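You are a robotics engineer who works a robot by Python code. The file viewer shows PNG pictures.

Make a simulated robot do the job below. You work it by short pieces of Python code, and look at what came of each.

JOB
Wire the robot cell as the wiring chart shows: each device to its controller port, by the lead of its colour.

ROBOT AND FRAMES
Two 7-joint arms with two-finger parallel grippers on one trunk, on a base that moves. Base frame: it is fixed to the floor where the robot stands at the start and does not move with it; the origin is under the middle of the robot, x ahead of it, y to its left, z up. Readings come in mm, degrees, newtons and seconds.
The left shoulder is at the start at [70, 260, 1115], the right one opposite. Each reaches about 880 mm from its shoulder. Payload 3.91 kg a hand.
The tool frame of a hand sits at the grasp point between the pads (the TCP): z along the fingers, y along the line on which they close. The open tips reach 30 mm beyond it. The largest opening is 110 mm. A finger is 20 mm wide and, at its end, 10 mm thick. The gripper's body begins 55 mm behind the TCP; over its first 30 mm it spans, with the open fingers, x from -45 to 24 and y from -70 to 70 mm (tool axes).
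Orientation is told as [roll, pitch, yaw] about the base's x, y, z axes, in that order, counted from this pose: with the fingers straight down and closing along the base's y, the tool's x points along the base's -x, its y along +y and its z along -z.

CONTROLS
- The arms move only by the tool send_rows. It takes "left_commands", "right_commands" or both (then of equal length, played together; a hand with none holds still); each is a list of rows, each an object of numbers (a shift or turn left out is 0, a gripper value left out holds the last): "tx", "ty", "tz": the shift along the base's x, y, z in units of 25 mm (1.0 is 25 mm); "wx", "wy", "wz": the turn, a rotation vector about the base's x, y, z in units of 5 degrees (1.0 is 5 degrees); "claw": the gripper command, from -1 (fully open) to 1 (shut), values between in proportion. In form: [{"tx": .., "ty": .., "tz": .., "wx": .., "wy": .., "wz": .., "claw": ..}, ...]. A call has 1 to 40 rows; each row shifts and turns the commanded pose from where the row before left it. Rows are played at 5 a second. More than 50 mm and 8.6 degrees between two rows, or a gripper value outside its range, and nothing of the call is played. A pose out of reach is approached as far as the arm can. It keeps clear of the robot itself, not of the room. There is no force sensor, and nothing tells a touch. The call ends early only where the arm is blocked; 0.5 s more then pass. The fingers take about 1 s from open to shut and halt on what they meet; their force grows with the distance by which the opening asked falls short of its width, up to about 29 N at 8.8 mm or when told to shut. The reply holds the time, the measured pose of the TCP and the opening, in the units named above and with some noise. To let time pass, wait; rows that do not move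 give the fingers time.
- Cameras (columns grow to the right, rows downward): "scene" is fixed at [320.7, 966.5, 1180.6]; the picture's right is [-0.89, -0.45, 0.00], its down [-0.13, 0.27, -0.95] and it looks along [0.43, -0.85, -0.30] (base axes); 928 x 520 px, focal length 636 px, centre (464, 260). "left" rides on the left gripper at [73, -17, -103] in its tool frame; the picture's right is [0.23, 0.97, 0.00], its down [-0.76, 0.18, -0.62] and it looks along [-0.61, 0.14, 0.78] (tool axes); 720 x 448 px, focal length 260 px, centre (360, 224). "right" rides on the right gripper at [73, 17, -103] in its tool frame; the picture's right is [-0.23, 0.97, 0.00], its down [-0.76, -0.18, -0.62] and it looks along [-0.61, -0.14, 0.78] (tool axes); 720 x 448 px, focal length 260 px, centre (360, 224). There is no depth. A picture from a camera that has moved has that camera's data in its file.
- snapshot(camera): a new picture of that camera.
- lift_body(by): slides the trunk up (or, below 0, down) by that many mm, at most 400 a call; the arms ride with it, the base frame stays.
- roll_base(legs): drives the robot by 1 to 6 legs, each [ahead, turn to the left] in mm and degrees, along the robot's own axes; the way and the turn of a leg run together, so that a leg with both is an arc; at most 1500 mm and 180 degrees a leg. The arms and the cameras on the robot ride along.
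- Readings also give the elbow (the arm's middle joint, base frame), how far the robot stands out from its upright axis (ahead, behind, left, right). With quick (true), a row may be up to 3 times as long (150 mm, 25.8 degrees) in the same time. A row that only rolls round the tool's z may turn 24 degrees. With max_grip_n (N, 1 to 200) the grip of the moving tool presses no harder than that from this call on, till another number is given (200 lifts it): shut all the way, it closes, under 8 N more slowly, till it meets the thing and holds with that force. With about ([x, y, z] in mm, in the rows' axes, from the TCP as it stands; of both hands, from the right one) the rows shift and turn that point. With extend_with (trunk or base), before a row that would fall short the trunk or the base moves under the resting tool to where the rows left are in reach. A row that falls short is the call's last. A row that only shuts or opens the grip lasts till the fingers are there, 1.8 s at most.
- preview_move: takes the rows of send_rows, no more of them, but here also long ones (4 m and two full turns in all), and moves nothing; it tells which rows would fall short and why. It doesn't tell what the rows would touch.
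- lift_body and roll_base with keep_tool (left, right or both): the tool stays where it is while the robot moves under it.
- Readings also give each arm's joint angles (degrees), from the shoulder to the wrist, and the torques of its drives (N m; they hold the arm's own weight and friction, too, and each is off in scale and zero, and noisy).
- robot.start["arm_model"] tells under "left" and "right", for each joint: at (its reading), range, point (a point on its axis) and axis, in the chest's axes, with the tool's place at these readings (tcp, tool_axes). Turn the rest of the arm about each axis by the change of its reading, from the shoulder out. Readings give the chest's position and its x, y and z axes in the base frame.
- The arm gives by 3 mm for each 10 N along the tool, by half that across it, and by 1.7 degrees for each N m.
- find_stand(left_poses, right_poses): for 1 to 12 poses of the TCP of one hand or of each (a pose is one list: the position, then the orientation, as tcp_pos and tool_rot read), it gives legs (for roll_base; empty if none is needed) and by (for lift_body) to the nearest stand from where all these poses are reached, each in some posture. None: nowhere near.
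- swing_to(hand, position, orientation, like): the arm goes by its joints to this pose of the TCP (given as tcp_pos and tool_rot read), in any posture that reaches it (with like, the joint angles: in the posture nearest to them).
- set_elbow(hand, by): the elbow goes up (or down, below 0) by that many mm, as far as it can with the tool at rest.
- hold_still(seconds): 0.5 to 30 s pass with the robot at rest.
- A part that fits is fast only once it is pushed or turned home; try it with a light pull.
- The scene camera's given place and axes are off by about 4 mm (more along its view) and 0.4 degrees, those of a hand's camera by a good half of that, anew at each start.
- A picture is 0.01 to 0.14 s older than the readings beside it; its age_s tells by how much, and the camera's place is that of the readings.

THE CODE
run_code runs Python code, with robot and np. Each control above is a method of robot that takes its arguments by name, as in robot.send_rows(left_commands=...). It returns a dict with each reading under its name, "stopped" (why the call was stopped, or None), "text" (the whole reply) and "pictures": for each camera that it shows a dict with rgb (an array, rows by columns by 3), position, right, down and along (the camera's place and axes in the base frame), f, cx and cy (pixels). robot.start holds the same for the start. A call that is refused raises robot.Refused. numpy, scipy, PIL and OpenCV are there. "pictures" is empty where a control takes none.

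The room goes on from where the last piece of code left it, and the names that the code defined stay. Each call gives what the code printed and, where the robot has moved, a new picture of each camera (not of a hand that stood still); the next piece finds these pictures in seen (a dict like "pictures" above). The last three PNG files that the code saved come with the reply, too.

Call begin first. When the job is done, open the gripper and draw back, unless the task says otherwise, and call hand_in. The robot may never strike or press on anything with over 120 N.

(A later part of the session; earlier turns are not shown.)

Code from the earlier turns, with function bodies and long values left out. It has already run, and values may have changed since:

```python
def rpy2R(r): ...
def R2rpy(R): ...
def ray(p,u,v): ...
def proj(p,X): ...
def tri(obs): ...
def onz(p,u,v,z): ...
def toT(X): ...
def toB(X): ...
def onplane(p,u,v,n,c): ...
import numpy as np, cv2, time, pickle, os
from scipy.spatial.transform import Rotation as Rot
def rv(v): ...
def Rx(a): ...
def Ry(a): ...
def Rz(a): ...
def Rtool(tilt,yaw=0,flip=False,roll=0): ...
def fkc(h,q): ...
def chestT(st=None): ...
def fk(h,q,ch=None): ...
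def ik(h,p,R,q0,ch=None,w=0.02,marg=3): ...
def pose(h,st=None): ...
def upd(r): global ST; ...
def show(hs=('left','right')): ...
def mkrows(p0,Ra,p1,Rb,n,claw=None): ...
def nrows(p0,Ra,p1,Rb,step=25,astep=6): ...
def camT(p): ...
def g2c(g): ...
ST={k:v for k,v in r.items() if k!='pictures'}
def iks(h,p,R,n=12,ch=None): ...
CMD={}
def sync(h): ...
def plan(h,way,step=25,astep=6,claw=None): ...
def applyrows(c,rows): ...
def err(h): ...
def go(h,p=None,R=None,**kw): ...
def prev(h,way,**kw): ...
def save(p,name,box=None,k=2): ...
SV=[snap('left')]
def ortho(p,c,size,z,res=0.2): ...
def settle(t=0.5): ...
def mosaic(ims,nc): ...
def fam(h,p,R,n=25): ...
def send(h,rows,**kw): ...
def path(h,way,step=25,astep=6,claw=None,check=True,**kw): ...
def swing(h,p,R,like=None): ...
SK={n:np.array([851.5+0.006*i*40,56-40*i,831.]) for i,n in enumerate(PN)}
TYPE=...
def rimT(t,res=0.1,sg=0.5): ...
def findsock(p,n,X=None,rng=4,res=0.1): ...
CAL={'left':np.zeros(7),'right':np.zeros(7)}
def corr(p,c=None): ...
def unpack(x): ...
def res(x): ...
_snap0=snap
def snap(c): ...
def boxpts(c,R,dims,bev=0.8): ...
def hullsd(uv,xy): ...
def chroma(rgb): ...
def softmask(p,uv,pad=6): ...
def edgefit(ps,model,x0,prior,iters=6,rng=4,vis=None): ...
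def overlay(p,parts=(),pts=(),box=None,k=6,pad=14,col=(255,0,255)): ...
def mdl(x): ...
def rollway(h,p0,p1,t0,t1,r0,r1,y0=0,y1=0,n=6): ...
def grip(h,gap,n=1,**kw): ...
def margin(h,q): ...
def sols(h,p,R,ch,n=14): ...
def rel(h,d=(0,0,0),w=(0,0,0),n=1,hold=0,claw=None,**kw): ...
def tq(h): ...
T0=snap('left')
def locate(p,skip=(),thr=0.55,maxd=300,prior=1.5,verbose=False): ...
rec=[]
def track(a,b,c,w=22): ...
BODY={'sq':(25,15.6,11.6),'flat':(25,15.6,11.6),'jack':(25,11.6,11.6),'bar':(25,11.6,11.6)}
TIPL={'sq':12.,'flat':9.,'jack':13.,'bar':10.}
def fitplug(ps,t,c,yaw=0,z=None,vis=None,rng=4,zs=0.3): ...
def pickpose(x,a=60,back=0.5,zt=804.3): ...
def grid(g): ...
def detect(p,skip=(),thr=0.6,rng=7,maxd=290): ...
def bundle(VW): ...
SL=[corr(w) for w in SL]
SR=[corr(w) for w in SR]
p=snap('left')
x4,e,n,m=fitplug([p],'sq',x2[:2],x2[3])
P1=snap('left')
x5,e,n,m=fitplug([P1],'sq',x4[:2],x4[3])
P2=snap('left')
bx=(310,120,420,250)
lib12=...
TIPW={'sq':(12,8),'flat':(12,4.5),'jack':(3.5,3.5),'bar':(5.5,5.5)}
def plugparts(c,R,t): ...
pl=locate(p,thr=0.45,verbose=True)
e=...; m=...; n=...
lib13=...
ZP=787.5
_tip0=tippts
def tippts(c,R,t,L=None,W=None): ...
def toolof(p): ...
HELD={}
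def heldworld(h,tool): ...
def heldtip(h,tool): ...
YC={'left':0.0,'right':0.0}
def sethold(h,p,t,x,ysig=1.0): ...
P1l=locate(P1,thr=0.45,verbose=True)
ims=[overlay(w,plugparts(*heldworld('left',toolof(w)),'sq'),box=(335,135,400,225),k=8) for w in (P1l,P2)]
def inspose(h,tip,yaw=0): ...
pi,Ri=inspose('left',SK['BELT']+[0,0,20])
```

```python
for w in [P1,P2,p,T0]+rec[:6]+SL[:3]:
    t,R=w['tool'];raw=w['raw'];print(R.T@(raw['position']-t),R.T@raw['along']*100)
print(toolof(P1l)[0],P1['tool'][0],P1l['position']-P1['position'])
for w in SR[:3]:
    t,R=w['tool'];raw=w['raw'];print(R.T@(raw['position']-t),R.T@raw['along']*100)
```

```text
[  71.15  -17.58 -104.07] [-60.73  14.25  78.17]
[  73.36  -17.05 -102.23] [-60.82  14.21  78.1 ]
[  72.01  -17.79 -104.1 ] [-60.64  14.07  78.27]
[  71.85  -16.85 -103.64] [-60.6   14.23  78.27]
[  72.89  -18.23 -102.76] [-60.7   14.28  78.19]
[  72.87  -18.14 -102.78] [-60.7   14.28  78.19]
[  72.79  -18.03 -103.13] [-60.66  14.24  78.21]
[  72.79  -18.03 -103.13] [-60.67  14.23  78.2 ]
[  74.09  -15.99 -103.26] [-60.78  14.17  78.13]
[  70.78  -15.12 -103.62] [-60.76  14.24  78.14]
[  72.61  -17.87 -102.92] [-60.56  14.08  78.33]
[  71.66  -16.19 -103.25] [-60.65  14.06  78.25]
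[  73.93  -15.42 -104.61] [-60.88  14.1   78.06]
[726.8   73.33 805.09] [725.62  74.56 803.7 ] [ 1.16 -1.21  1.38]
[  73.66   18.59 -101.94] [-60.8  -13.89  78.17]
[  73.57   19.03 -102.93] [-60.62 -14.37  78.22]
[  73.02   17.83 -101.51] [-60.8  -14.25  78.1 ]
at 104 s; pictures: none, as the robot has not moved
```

```python
NOM={}
for h,ws in(('left',[P1,P2,p,T0]+rec+SL+SV),('right',SR)):
    A=[];B=[]
    for w in ws:
        t,R=w['tool'];raw=w.get('raw',w);A.append(R.T@(raw['position']-t));B.append(R.T@np.stack([raw['right'],raw['down'],raw['along']],1))
    Rm=Rot.from_matrix(np.array(B)).mean().as_matrix();print(h,np.mean(A,0),np.std(A,0),Rm.round(4).tolist())
    NOM[h]=Rm
Rl=NOM['left'];M=np.diag([1,-1,1.]);Rm=(Rl+M@NOM['right']@np.diag([-1,1,1.]))/2;Rm=Rot.from_matrix(Rm).as_matrix()
NOM={'left':(np.array([73,-17,-103.]),Rm),'right':(np.array([73,17,-103.]),M@Rm@np.diag([-1,1,1.]))}
lib14='''
def fuse(p):
    p=dict(p);raw=p.get('raw0') or p.get('raw') or {k:p[k] for k in('position','right','down','along','f')}
    p['raw0']=raw;t,R=p['tool'];c,Rc=NOM[p['hand']]
    Rr=Rot.from_matrix(np.array([np.stack([raw['right'],raw['down'],raw['along']],1),R@Rc])).mean().as_matrix()
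    p['raw']=dict(position=(raw['position']+t+R@c)/2,right=Rr[:,0],down=Rr[:,1],along=Rr[:,2],f=raw['f'])
    p.pop('shift',None)
    return corr(p)
def camintool(h):
    c,Rc=NOM[h];k=CAL[h];return c+Rc@k[:3],Rc@rv(np.radians(k[3:6]))
def toolof(p):
    c,Rc=camintool(p['hand']);R=np.stack([p['right'],p['down'],p['along']],1)@Rc.T
    return p['position']-R@c,R
def snap(c):
    p=_snap0(c)
    return fuse(p) if c!='scene' else p
'''
open('lib14.py','w').write(lib14);exec(lib14)
SL=[fuse(w) for w in SL];SR=[fuse(w) for w in SR];P1=fuse(P1);P2=fuse(P2);p=fuse(p)
VW=[(w,detect(w,thr=0.5,rng=5)) for w in SR[1:]+SL+[fuse(rec[i]) for i in (0,4,5,6,8,9,11,12)]+[p,P1,P2]]
VW=[w for w in VW if len(w[1])>=2]
x,e=bundle(VW);print(x[:6],x[6:12],x[12:19],e,x[19:].std())
CAL['left']=np.r_[x[:6],0];CAL['right']=np.r_[x[6:12],0];GR=x[12:19].copy();SK.update(grid(GR));ZS=GR[2]
SL=[fuse(w) for w in SL];SR=[fuse(w) for w in SR];P1=fuse(P1);P2=fuse(P2);p=fuse(p)
pl=locate(p,thr=0.45,verbose=True);xg=fitplug([pl,locate(SL[6],thr=.5),locate(SR[7],thr=.5)],'sq',[746.5,73],zs=3)[0];print(xg)
P1l=locate(P1,thr=0.45,verbose=True);print(toolof(P1l)[0])
```

```text
left [  72.9   -16.94 -103.09] [0.91 0.78 0.82] [[0.2272, -0.7616, -0.6069], [0.9738, 0.1774, 0.1419], [-0.0004, -0.6233, 0.782]]
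right [  73.03   18.17 -102.47] [0.67 0.81 0.97] [[-0.2276, -0.7616, -0.6067], [0.9738, -0.1773, -0.1426], [0.0011, -0.6233, 0.782]]
[-1.5   1.31  1.91 -0.06 -0.23 -0.09] [-0.25  0.67  2.23 -0.1  -0.08 -0.02] [853.04  53.35 830.4    0.31  91.99 180.01  -0.01] 0.050945933718757885 0.35780865419015234
['M2', 'M3', 'M4', 'SERVO'] [-0.26  0.15 -0.59  0.01  0.   -0.  ] res 0.014755206344819527
[747.01  72.85 787.32   0.87]
['M2', 'M3', 'M4', 'SERVO'] [ 0.43 -0.75  0.77  0.   -0.   -0.  ] res 0.029104080687364586
[725.09  74.06 803.92]
at 104 s; pictures: none, as the robot has not moved
```

```python
print(sethold('left',P1l,'sq',xg),HELD['left']['c'])
sc=[]
way=[([740,85,900],Rtool(55,0,True))]+rollway('left',[740,85,900],[830,130,930],55,35,180,0)
path('left',way[:4],astep=8,step=20);sc.append(snap('scene'))
path('left',way[4:],astep=8,step=20);sc.append(snap('scene'))
pi,Ri=inspose('left',SK['BELT']+[0,0,25],0.3)
go('left',pi,Ri,step=15);settle();show(['left'])
p=snap('left');q=locate(p,verbose=True);print(heldtip('left',toolof(q))-SK['BELT'])
save(mosaic([w['rgb'][130:460,200:700] for w in sc],2),'a.png',k=1.5)
save(overlay(q,plugparts(*heldworld('left',toolof(q)),'sq'),[SK['BELT']],box=(310,70,430,230),k=6),'b.png',k=1)
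```

```text
(array([0.36, 0.16]), 0.3271161791783781, 44) [-3.24  0.16 27.46]
left p [926.87 156.07 902.6 ] z [ 0.49 -0.   -0.87] x [-0.87 -0.01 -0.49] gap 15.2 q [39.5, -14.1, -3.3, 60.1, 35.6, -67.0, -27.2] elb [ 533.  167. 1047.]
['SHOULDER', 'BELT', 'BASE', 'ELBOW'] [ 0.74 -0.27 -0.12  0.01 -0.   -0.  ] res 0.02260386738251441
[-0.94  2.19 25.07]
at 114 s; pictures: scene, left, a.png, b.png
```

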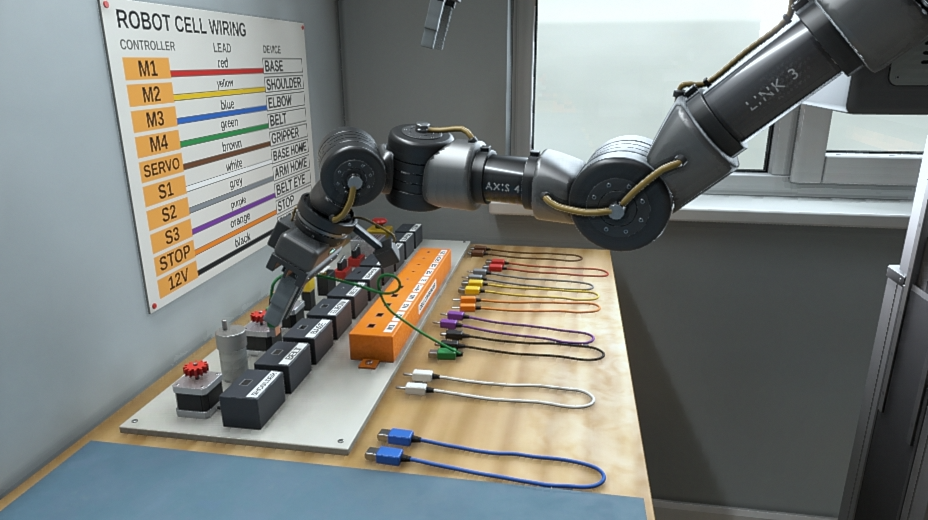

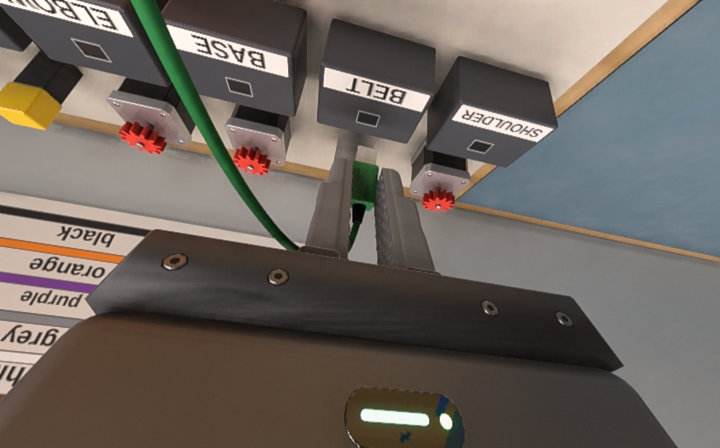

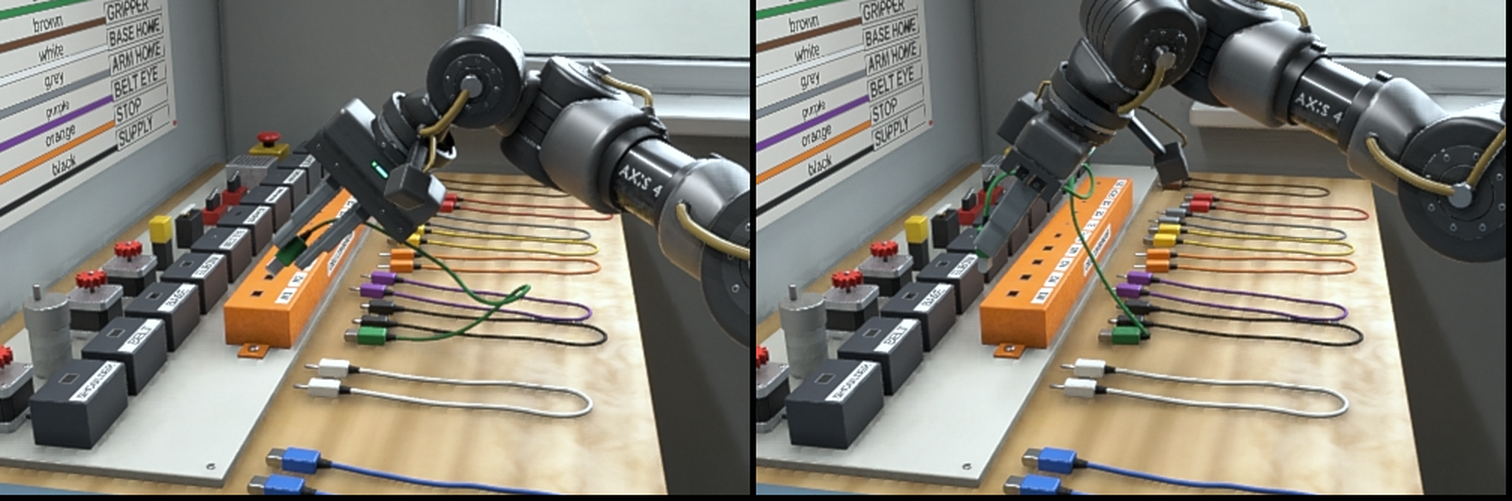

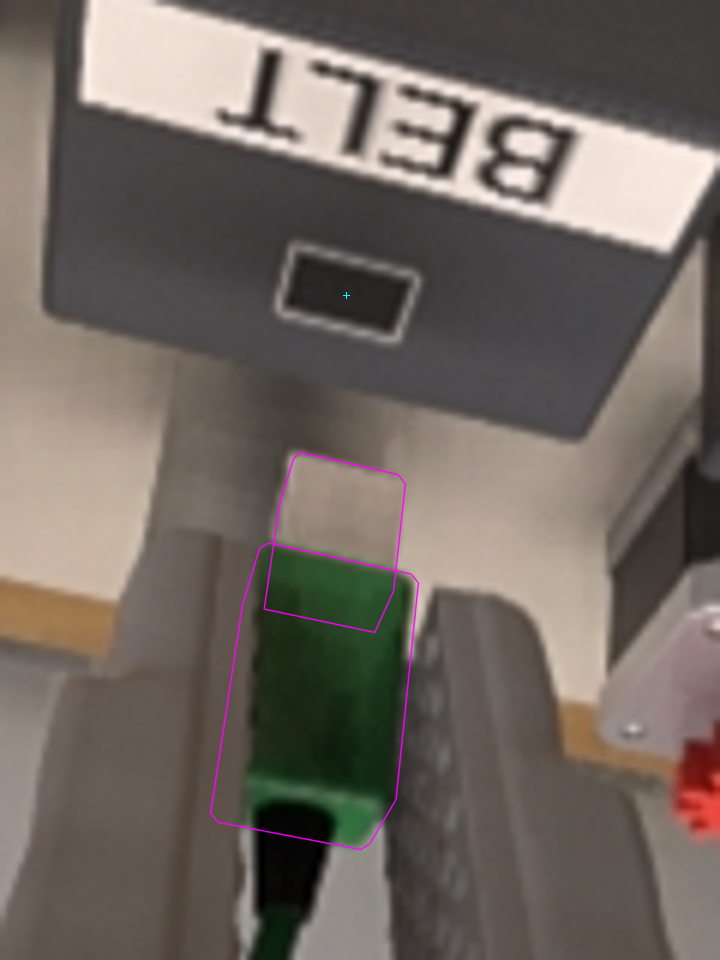

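```python
lib15='''
USED=set()
def look(h,n,skip=()):
    p=snap(h);q=locate(p,skip=set(skip)|USED,thr=0.5,prior=0.8)
    q['e']=heldtip(h,toolof(q))-SK[n];return q
def servo(h,n,dz,tol=0.45,it=6,off=(0,0),verbose=True,gain=1.0):
    for i in range(it):
        q=look(h,n,skip=[n] if dz<6 else []);e=q['e']-[off[0],off[1],dz]
        if verbose: print('  servo',q['e'],len(q['ob']))
        if abs(e[0])<tol and abs(e[1])<tol and abs(e[2])<1.0: break
        if i==it-1: break
        rel(h,-e*(gain if np.linalg.norm(e)<2 else 1),n=max(1,int(np.linalg.norm(e)/8)),hold=1)
    return q
def rimpts(n):
    t=TYPE[n];hu,hv={'sq':(4.85,6.85),'flat':(3.1,6.85),'jack':(2.6,2.6),'bar':(3.6,3.6)}[t]
    if t in('sq','flat'): return SK[n]+np.array([[a*hu,b*hv,0] for a in(-1,1) for b in(-1,1)])
    an=np.linspace(0,2*np.pi,16,endpoint=False);return SK[n]+np.c_[hu*np.cos(an),hu*np.sin(an),0*an]
def view(q,n=None,k=9,lines=True):
    h=q['hand'];box=(335,125,400,195) if h=='left' else (320,125,385,195)
    parts=plugparts(*heldworld(h,toolof(q)),HELD[h]['t'])+([rimpts(n)] if n else [])
    return overlay(q,parts if lines else [],box=box,k=k)
'''
open('lib15.py','w').write(lib15);exec(lib15)
q=servo('left','BELT',10,tol=1,it=3)
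q=servo('left','BELT',4)
save(mosaic([view(q,'BELT',12),view(q,'BELT',12,False)],2),'a.png',k=1)
```

```text
servo [-0.95  2.2  25.08] 4
  servo [ 0.69  0.31 11.61] 4
  servo [ 0.04 -0.28  9.7 ] 4
  servo [ 0.05 -0.29  9.71] 3
  servo [-0.4  -0.21  3.23] 3
at 116 s; pictures: scene, left, a.png
```

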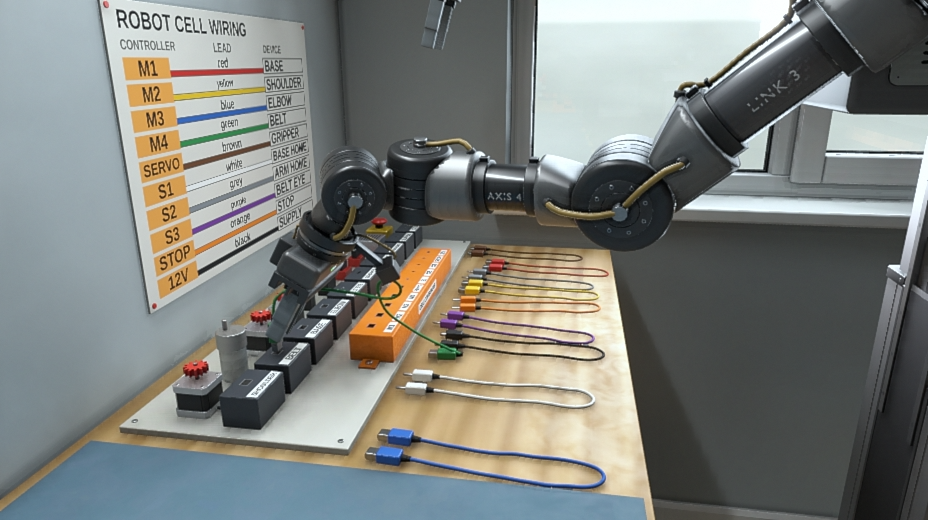

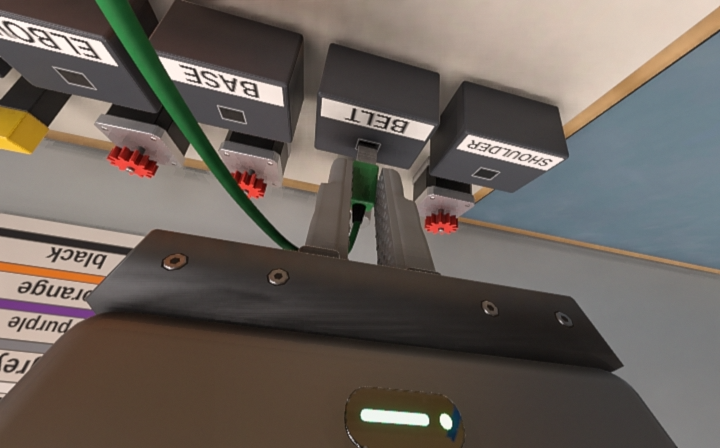

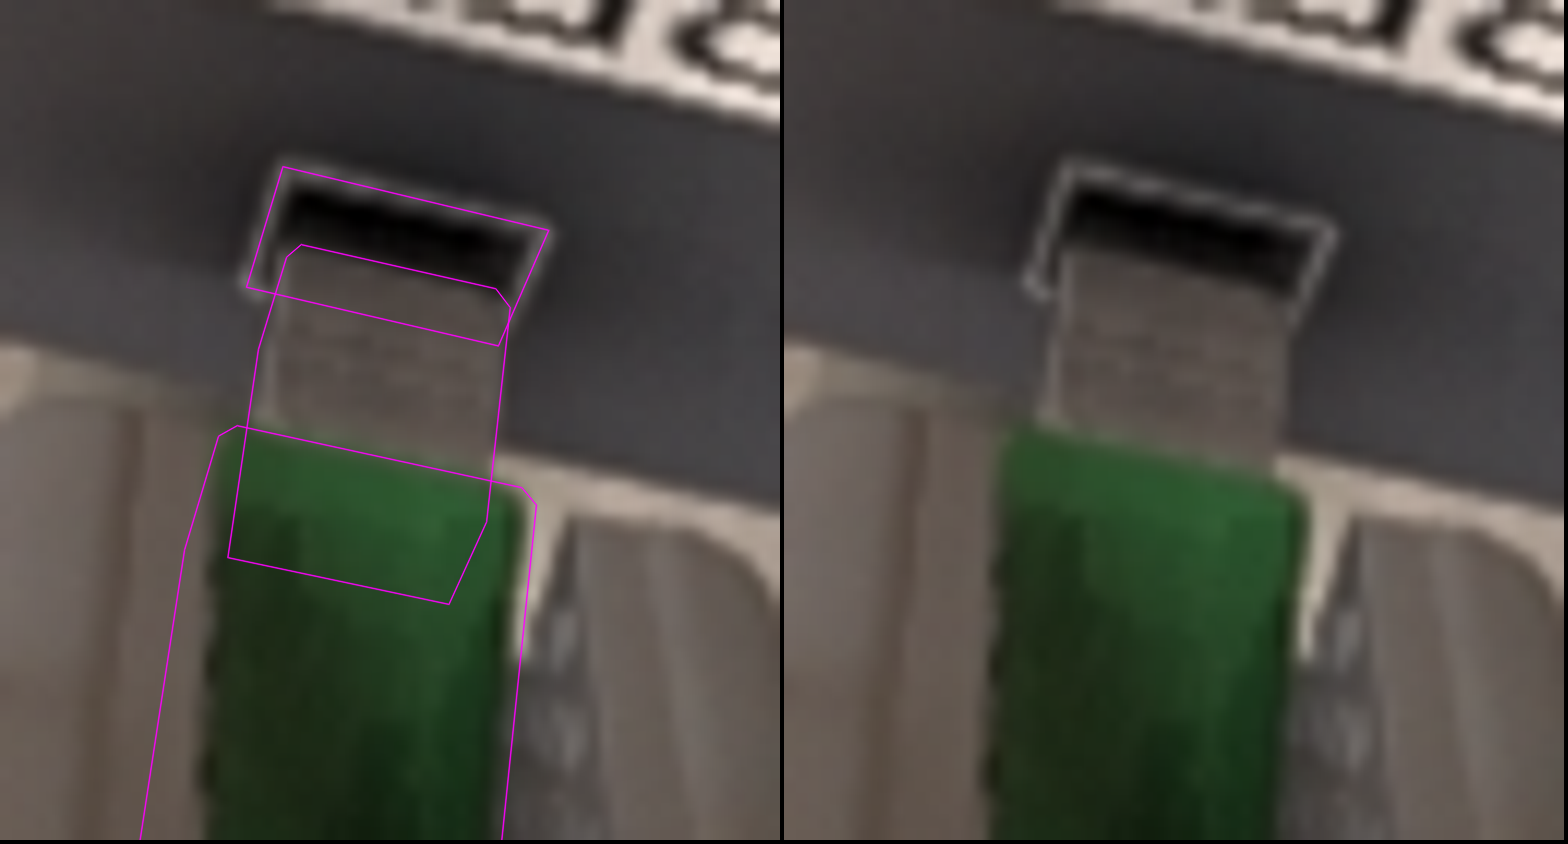

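```python
lib16='''
def jac(h):
    q=np.array(ST[h+'_joint angles']);p0,R0_,_=fk(h,q);J=[]
    for i in range(7):
        d=q.copy();d[i]+=0.1;p1,R1,_=fk(h,d)
        J.append(np.r_[(p1-p0)/1000,Rot.from_matrix(R1@R0_.T).as_rotvec()]/np.radians(0.1))
    return np.array(J)
def force(h,t0):
    """rough force of the tool on the world, from torque changes"""
    J=jac(h)[:,:3];w=1/np.array([.35,.35,.15,.15,.06,.06,.05])
    return np.linalg.lstsq(J*w[:,None],(tq(h)-t0)*w,rcond=None)[0]
def stepdown(h,n,q,steps,lat=True,lim=2.5):
    e0=q['e'].copy();c0=CMD[h][0].copy();t0=tq(h);w0=err(h)[1]
    for dz in steps:
        e=q['e'];d=np.array([-e[0],-e[1],0])*(0.7 if lat and e[2]>0.5 else 0)
        rel(h,d+[0,0,-dz],hold=1);q=look(h,n,skip=[n]);ex=e0+CMD[h][0]-c0
        print('tip',q['e'],'lag',q['e']-ex,'rot',err(h)[1]-w0,'F',force(h,t0).round(1),len(q['ob']))
        if q['e'][2]-ex[2]>lim: break
    return q
'''
open('lib16.py','w').write(lib16);exec(lib16)
tfree=tq('left');E0=q['e']-CMD['left'][0]
q=stepdown('left','BELT',q,[1.5,1.5,1.5,1.5,1.5])
save(mosaic([view(q,'BELT',10),view(q,'BELT',10,False)],2),'a.png',k=1)
```

```text
tip [-0.19  0.13  2.06] lag [-0.07  0.19  0.33] rot [ 0.  -0.1 -0. ] F [ 1.2 -0.6 -0.9] 3
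tip [0.22 0.09 0.51] lag [0.21 0.24 0.28] rot [ 0.  -0.1 -0. ] F [ 1.6 -0.5 -1.3] 3
tip [-0.14 -0.04 -0.56] lag [-0.    0.17  0.71] rot [ 0.  -0.1 -0. ] F [-0.2 -0.6 -0.4] 3
tip [-0.17 -0.19 -1.74] lag [-0.03  0.02  1.03] rot [ 0.  -0.1 -0. ] F [ 1.8 -0.9 -3.2] 3
tip [-0.16  0.1  -2.79] lag [-0.01  0.31  1.48] rot [-0.08 -0.3  -0.05] F [-0.3  0.2 -2.9] 3
at 118 s; pictures: scene, left, a.png
```

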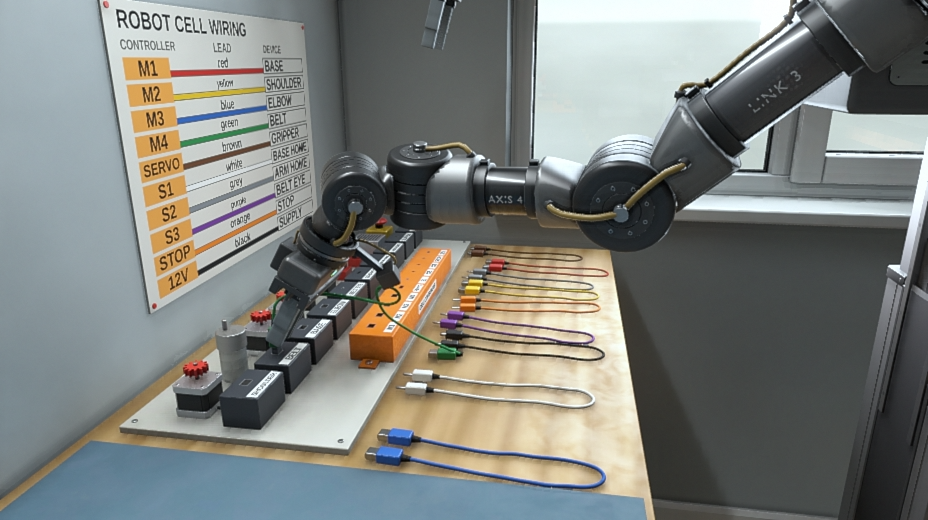

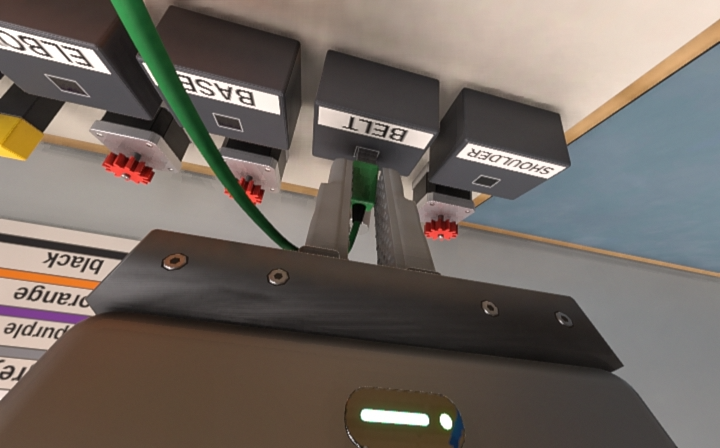

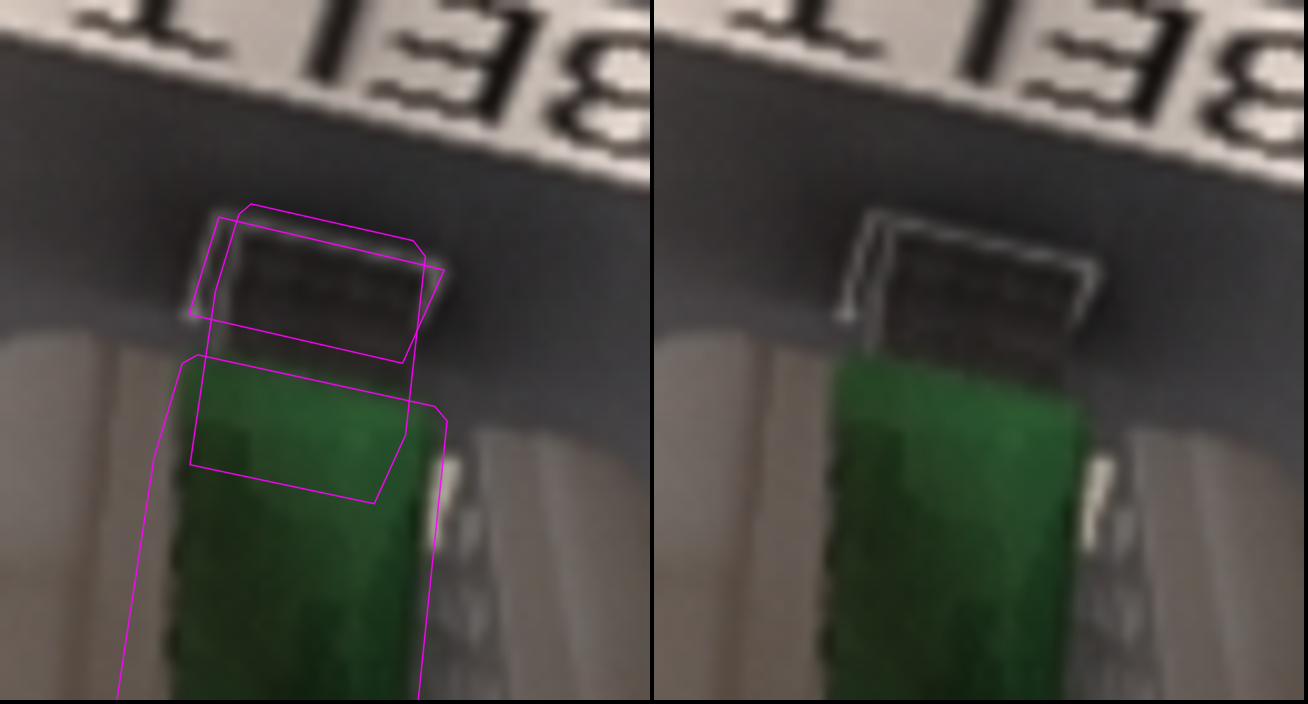

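```python
q=stepdown('left','BELT',q,[2,2,2,2,2,1.5,1.5],lim=3.5)
print(force('left',tfree))
save(mosaic([view(q,'BELT',10),view(q,'BELT',10,False)],2),'a.png',k=1)
save(snap('scene'),'b.png',(240,300,330,380),8)
```

```text
tip [-0.24  0.02 -3.64] lag [-0.09 -0.08  1.15] rot [0.09 0.   0.15] F [ 1.6 -1.1 -2.7] 3
tip [-0.19 -0.06 -6.32] lag [-0.04 -0.16  0.47] rot [0.09 0.   0.15] F [ 2.  -1.4 -3.7] 3
tip [-0.12 -0.02 -6.71] lag [ 0.03 -0.12  2.08] rot [ 0.09 -0.1   0.05] F [ 2.5 -1.9 -5.6] 3
tip [-0.19 -0.07 -7.19] lag [-0.03 -0.17  3.6 ] rot [ 0.17 -0.1   0.1 ] F [ 3.  -2.2 -7.6] 3
[  2.75  -2.   -10.55]
at 121 s; pictures: scene, left, a.png, b.png
```

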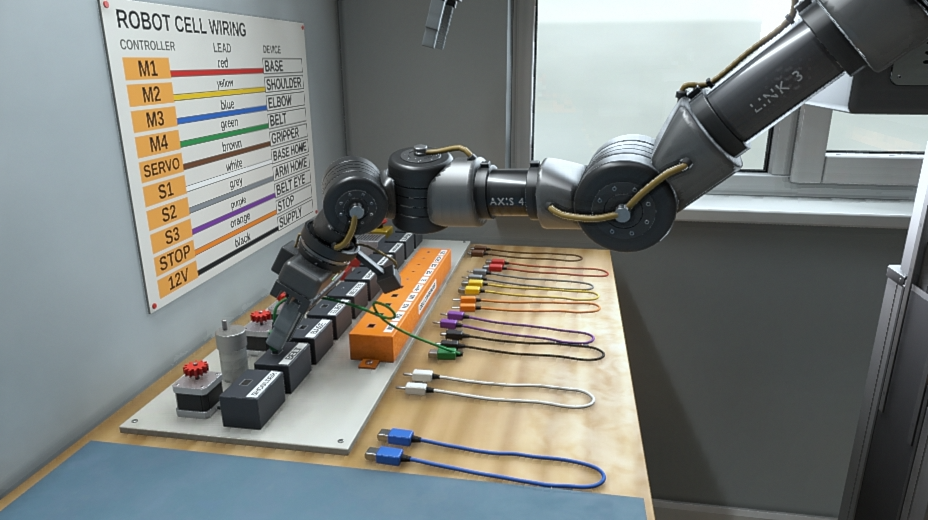

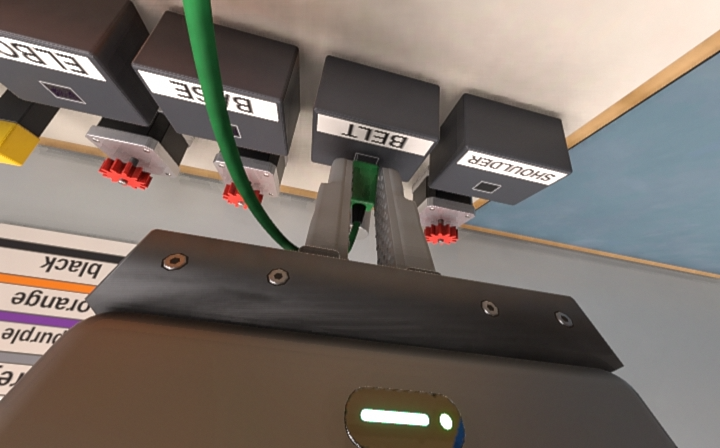

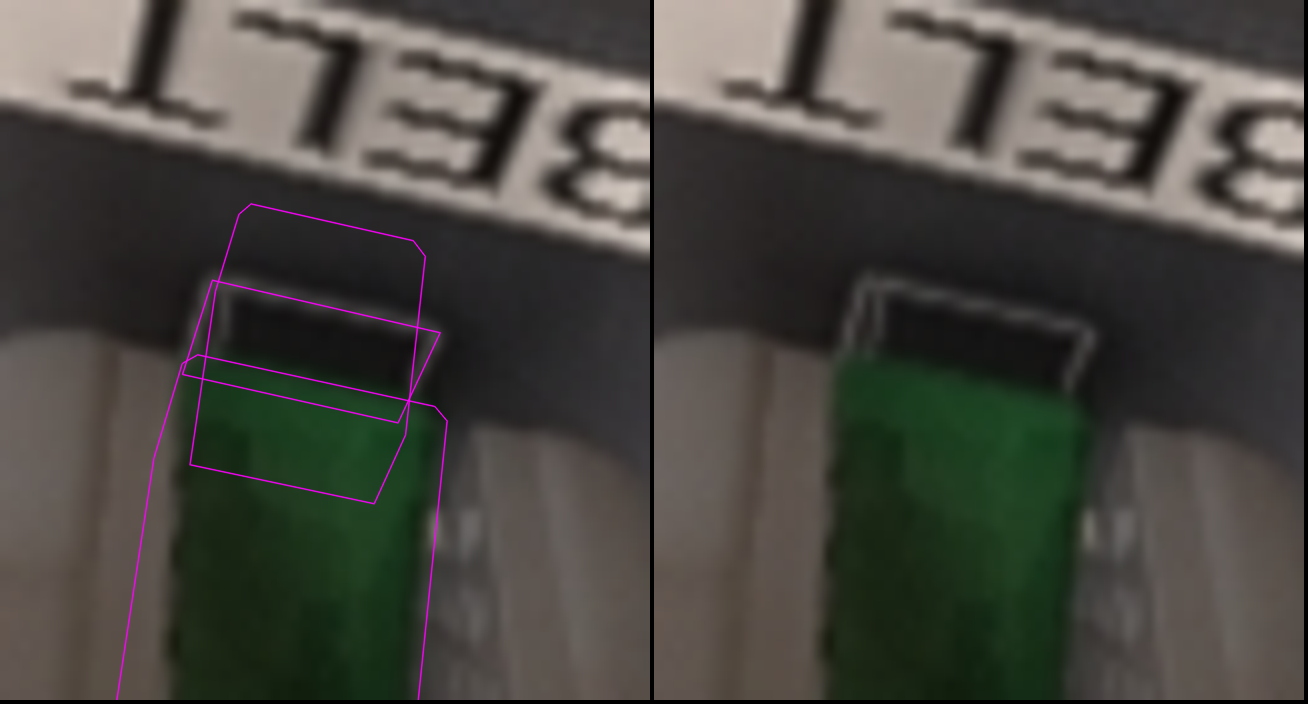

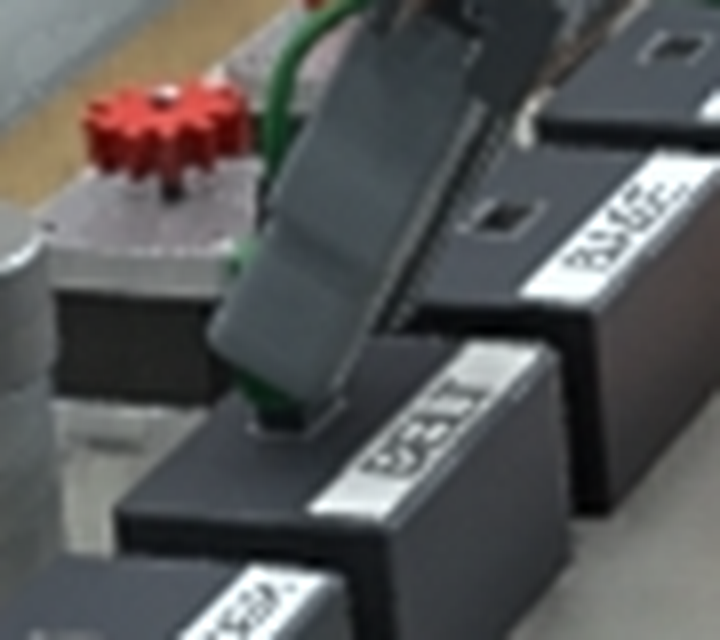

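```python
rel('left',(-0.3,0.3,0))
for i in range(6):
    rel('left',(0,0,-1.5),hold=1);q=look('left','BELT',skip=['BELT']);F=force('left',tfree)
    print('tip',q['e'],'cmd',E0+CMD['left'][0],'F',F.round(1),err('left')[1],len(q['ob']))
    if F[2]<-24: break
save(mosaic([view(q,'BELT',10),view(q,'BELT',10,False)],2),'a.png',k=1)
save(snap('scene'),'b.png',(240,300,330,380),8)
```

```text
tip [-0.17 -0.05 -7.91] cmd [ -0.44   0.09 -13.77] F [  1.5  -0.6 -12. ] [-0.17 -0.6   0.1 ] 3
tip [-0.15 -0.06 -8.19] cmd [ -0.44   0.09 -15.27] F [  1.9  -0.4 -12.8] [-0.17 -0.6   0.1 ] 3
tip [ -0.2    0.08 -11.41] cmd [ -0.44   0.09 -16.77] F [-0.2 -0.1 -9.1] [-0.34 -0.4   0.1 ] 3
tip [ -0.19   0.04 -12.17] cmd [ -0.44   0.09 -18.27] F [-3.5 -0.2 -8.1] [-0.26 -0.5   0.25] 3
tip [ -0.18   0.13 -12.34] cmd [ -0.44   0.09 -19.77] F [ -3.   -0.3 -10.3] [-0.25 -0.8   0.05] 3
tip [ -0.14   0.15 -12.36] cmd [ -0.44   0.09 -21.27] F [ -0.9  -0.3 -13.3] [-0.25 -0.8   0.05] 3
at 125 s; pictures: scene, left, a.png, b.png
```

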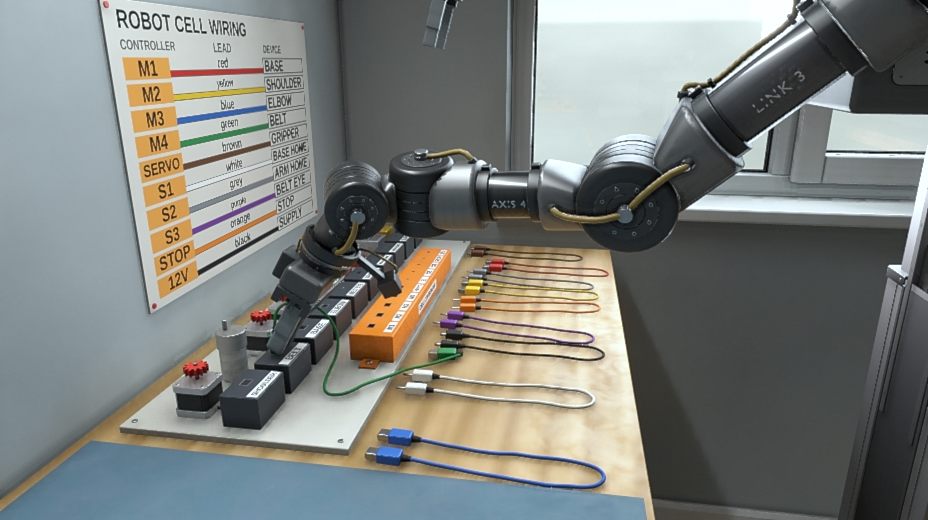

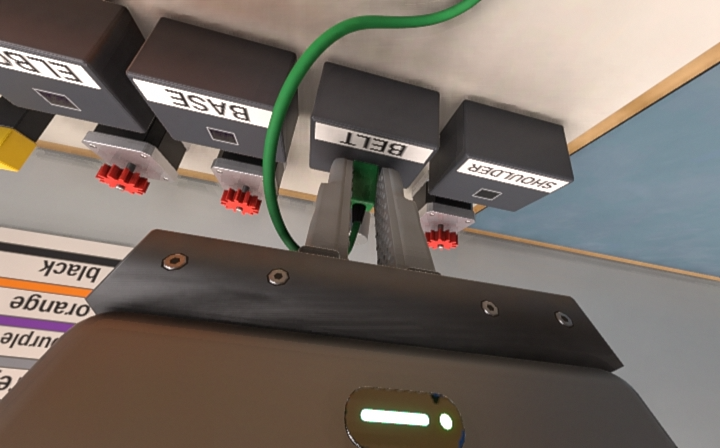

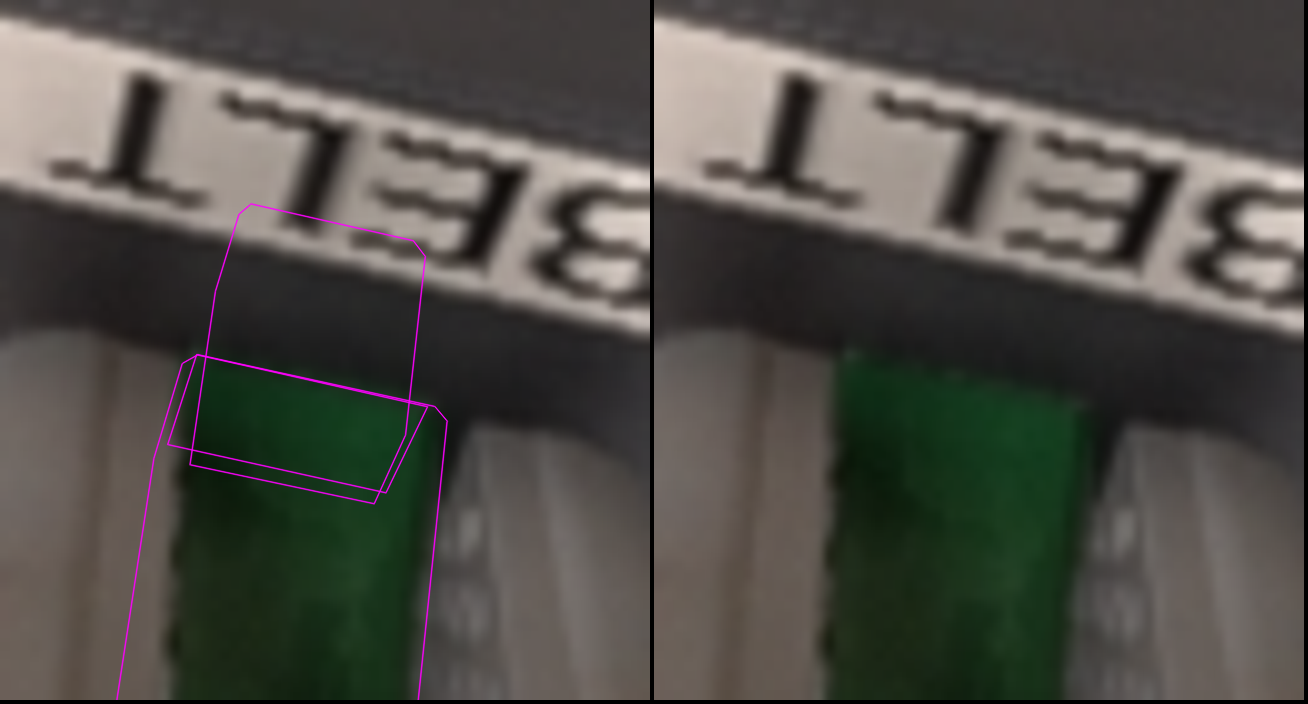

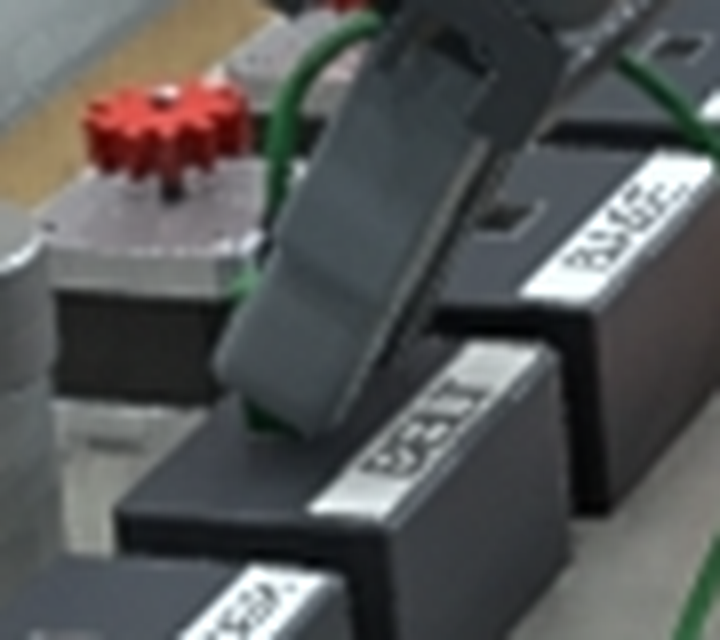

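```python
rel('left',(0,0,9),n=2,hold=1);q=look('left','BELT',skip=['BELT']);print(q['e'],force('left',tfree))
rel('left',(0,0,2),hold=1);q=look('left','BELT',skip=['BELT']);print(q['e'],force('left',tfree))
rel('left',(0,0,-2),hold=1)
send('left',[dict(claw=g2c(25))]);print(ST['left_finger_gap'])
zt=pose('left')[1][:,2]
rel('left',-zt*35,n=4);pa=snap('left')
rel('left',-zt*70,n=5);settle();pb=snap('left');USED.add('BELT');show(['left'])
save(mosaic([overlay(w,plugparts(SK['BELT']+[0,0,12.8],np.stack([[0,0,-1.],[0,-1,0],[-1,0,0]],1),'sq')[1:],k=7) for w in (locate(pa,skip=USED),locate(pb,skip=USED))],2),'a.png',k=1)
```

```text
[ -0.19   0.16 -12.32] [-0.98  0.5  -1.9 ]
[ -0.35   0.06 -12.27] [0.72 0.5  1.83]
25.1
left p [875.46 153.94 956.3 ] z [ 0.49  0.   -0.87] x [-0.87 -0.   -0.49] gap 25.1 q [35.7, -6.3, -23.0, 79.2, 53.4, -85.6, -29.6] elb [ 520.  206. 1025.]
at 130 s; pictures: scene, left, a.png
```

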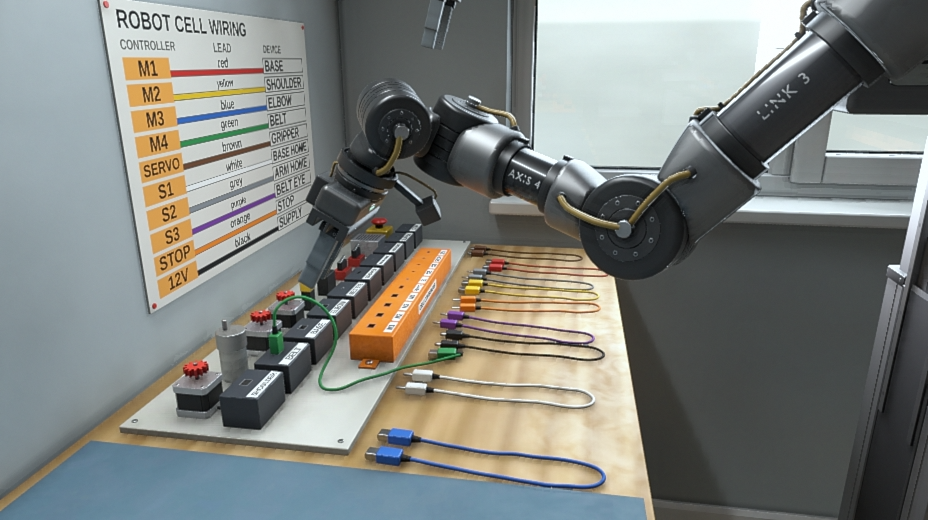

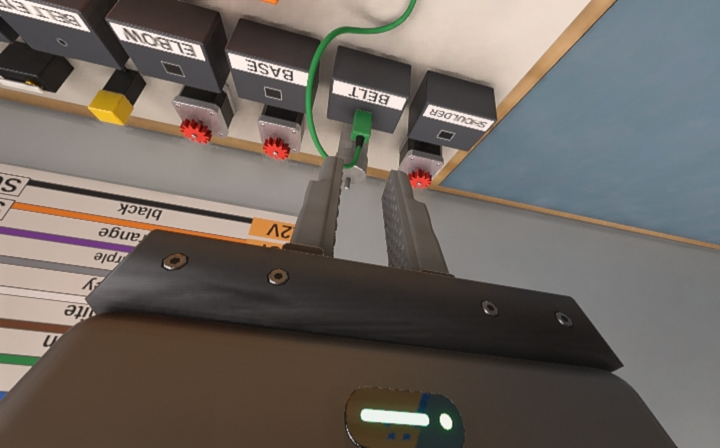

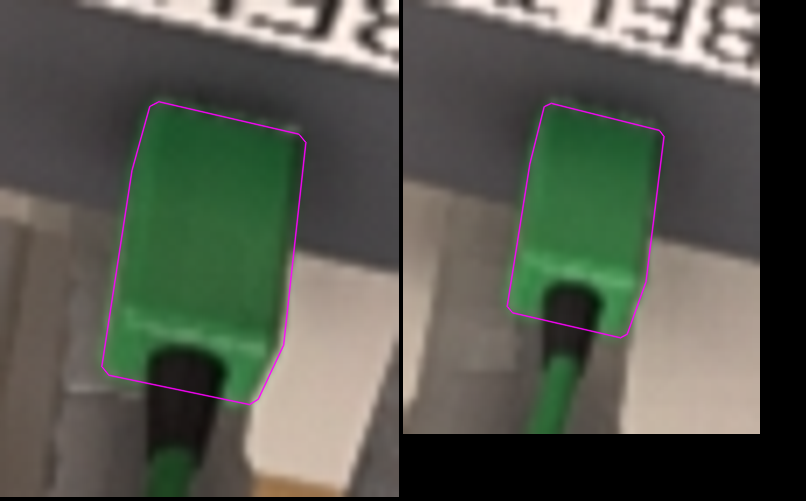

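```python
path('left',rollway('left',[850,130,975],[740,37,930],30,55,0,180)+[([712,37,860],Rtool(60,0,True))],astep=8,claw=g2c(30));settle();show(['left'])
p=locate(snap('left'),skip=USED,thr=0.45,verbose=True)
x,e,n,m=fitplug([p],'sq',[747,36.5],1);print(x,e,n)
save(overlay(p,m,box=(220,60,500,290),k=4),'a.png',k=1)
```

```text
left p [711.73  37.9  861.6 ] z [ 0.86 -0.   -0.51] x [ 0.51 -0.    0.86] gap 29.7 q [65.1, 7.3, -128.2, 98.2, 3.4, -89.0, -55.8] elb [ 610.  282. 1136.]
['M1', 'M2', 'M3', 'M4', 'SERVO'] [ 0.49  0.84 -0.3   0.01 -0.    0.  ] res 0.03576449547660019
[750.23  35.88 787.48   6.12] 0.256183374529798 46
at 137 s; pictures: scene, left, a.png
```

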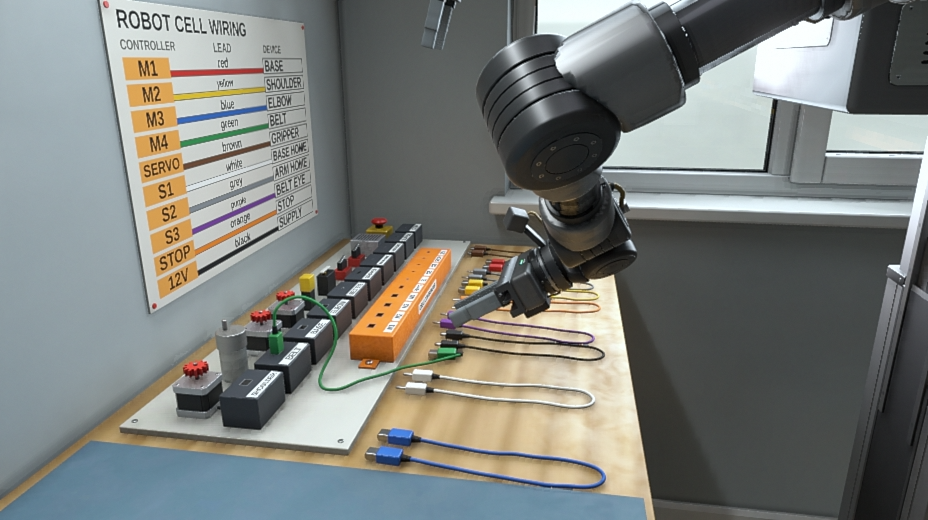

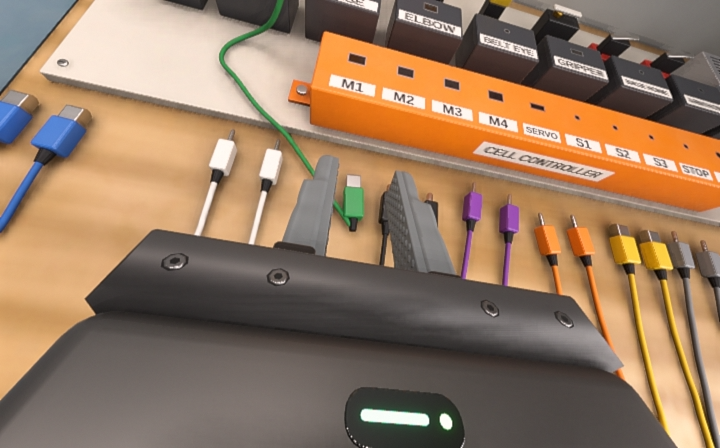

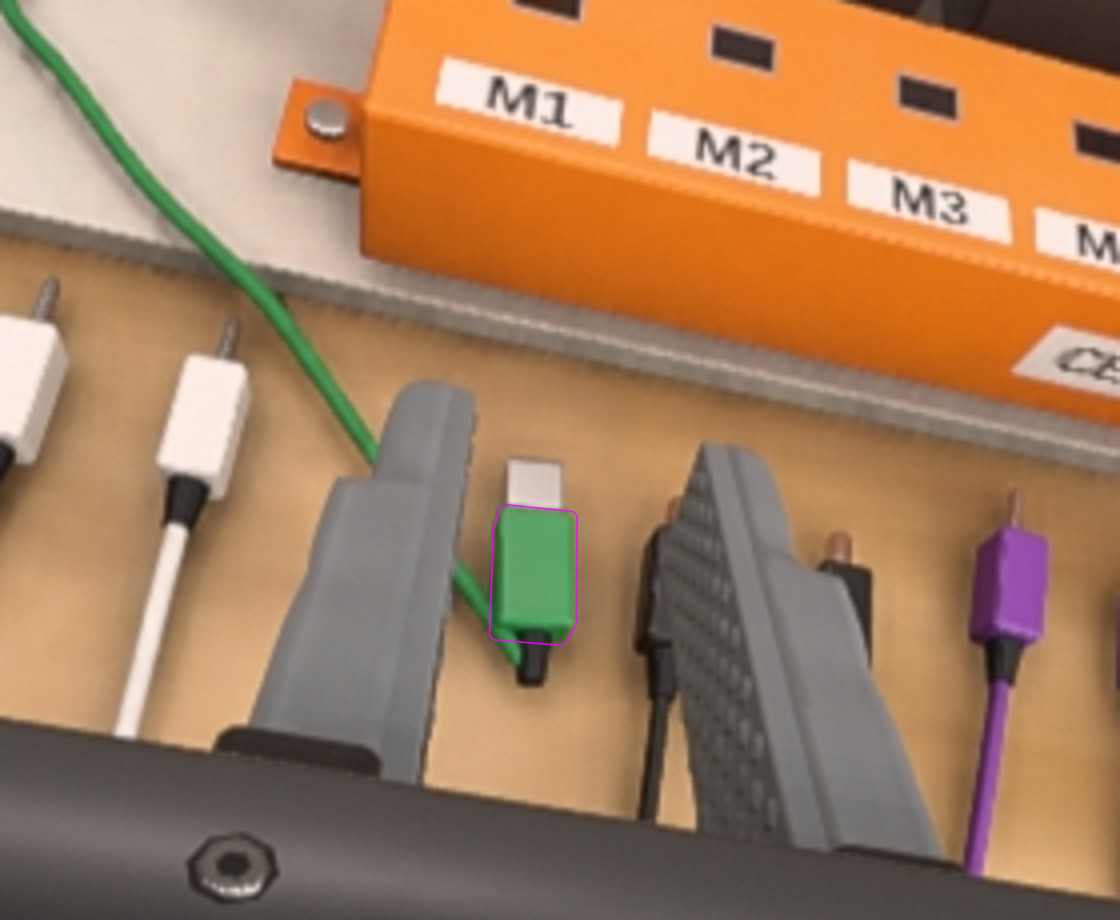

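```python
pp,RR=pickpose(x,back=-2.5)
go('left',pp+[-6,0,22],RR,step=12,claw=g2c(30));settle()
p=locate(snap('left'),skip=USED,thr=0.45,verbose=True)
x,e,n,m=fitplug([p],'sq',x[:2],x[3]);print(x,e,n)
save(overlay(p,m,box=(290,110,430,260),k=6),'a.png',k=1)
save(snap('scene'),'b.png',(380,310,520,400),7)
```

```text
['M1', 'M2', 'M3', 'M4', 'SERVO', 'S1'] [-0.49 -0.12  0.43 -0.01 -0.   -0.  ] res 0.027330710641437623
[749.87  35.82 787.47   6.35] 0.1446001518440785 52
at 139 s; pictures: scene, left, a.png, b.png
```

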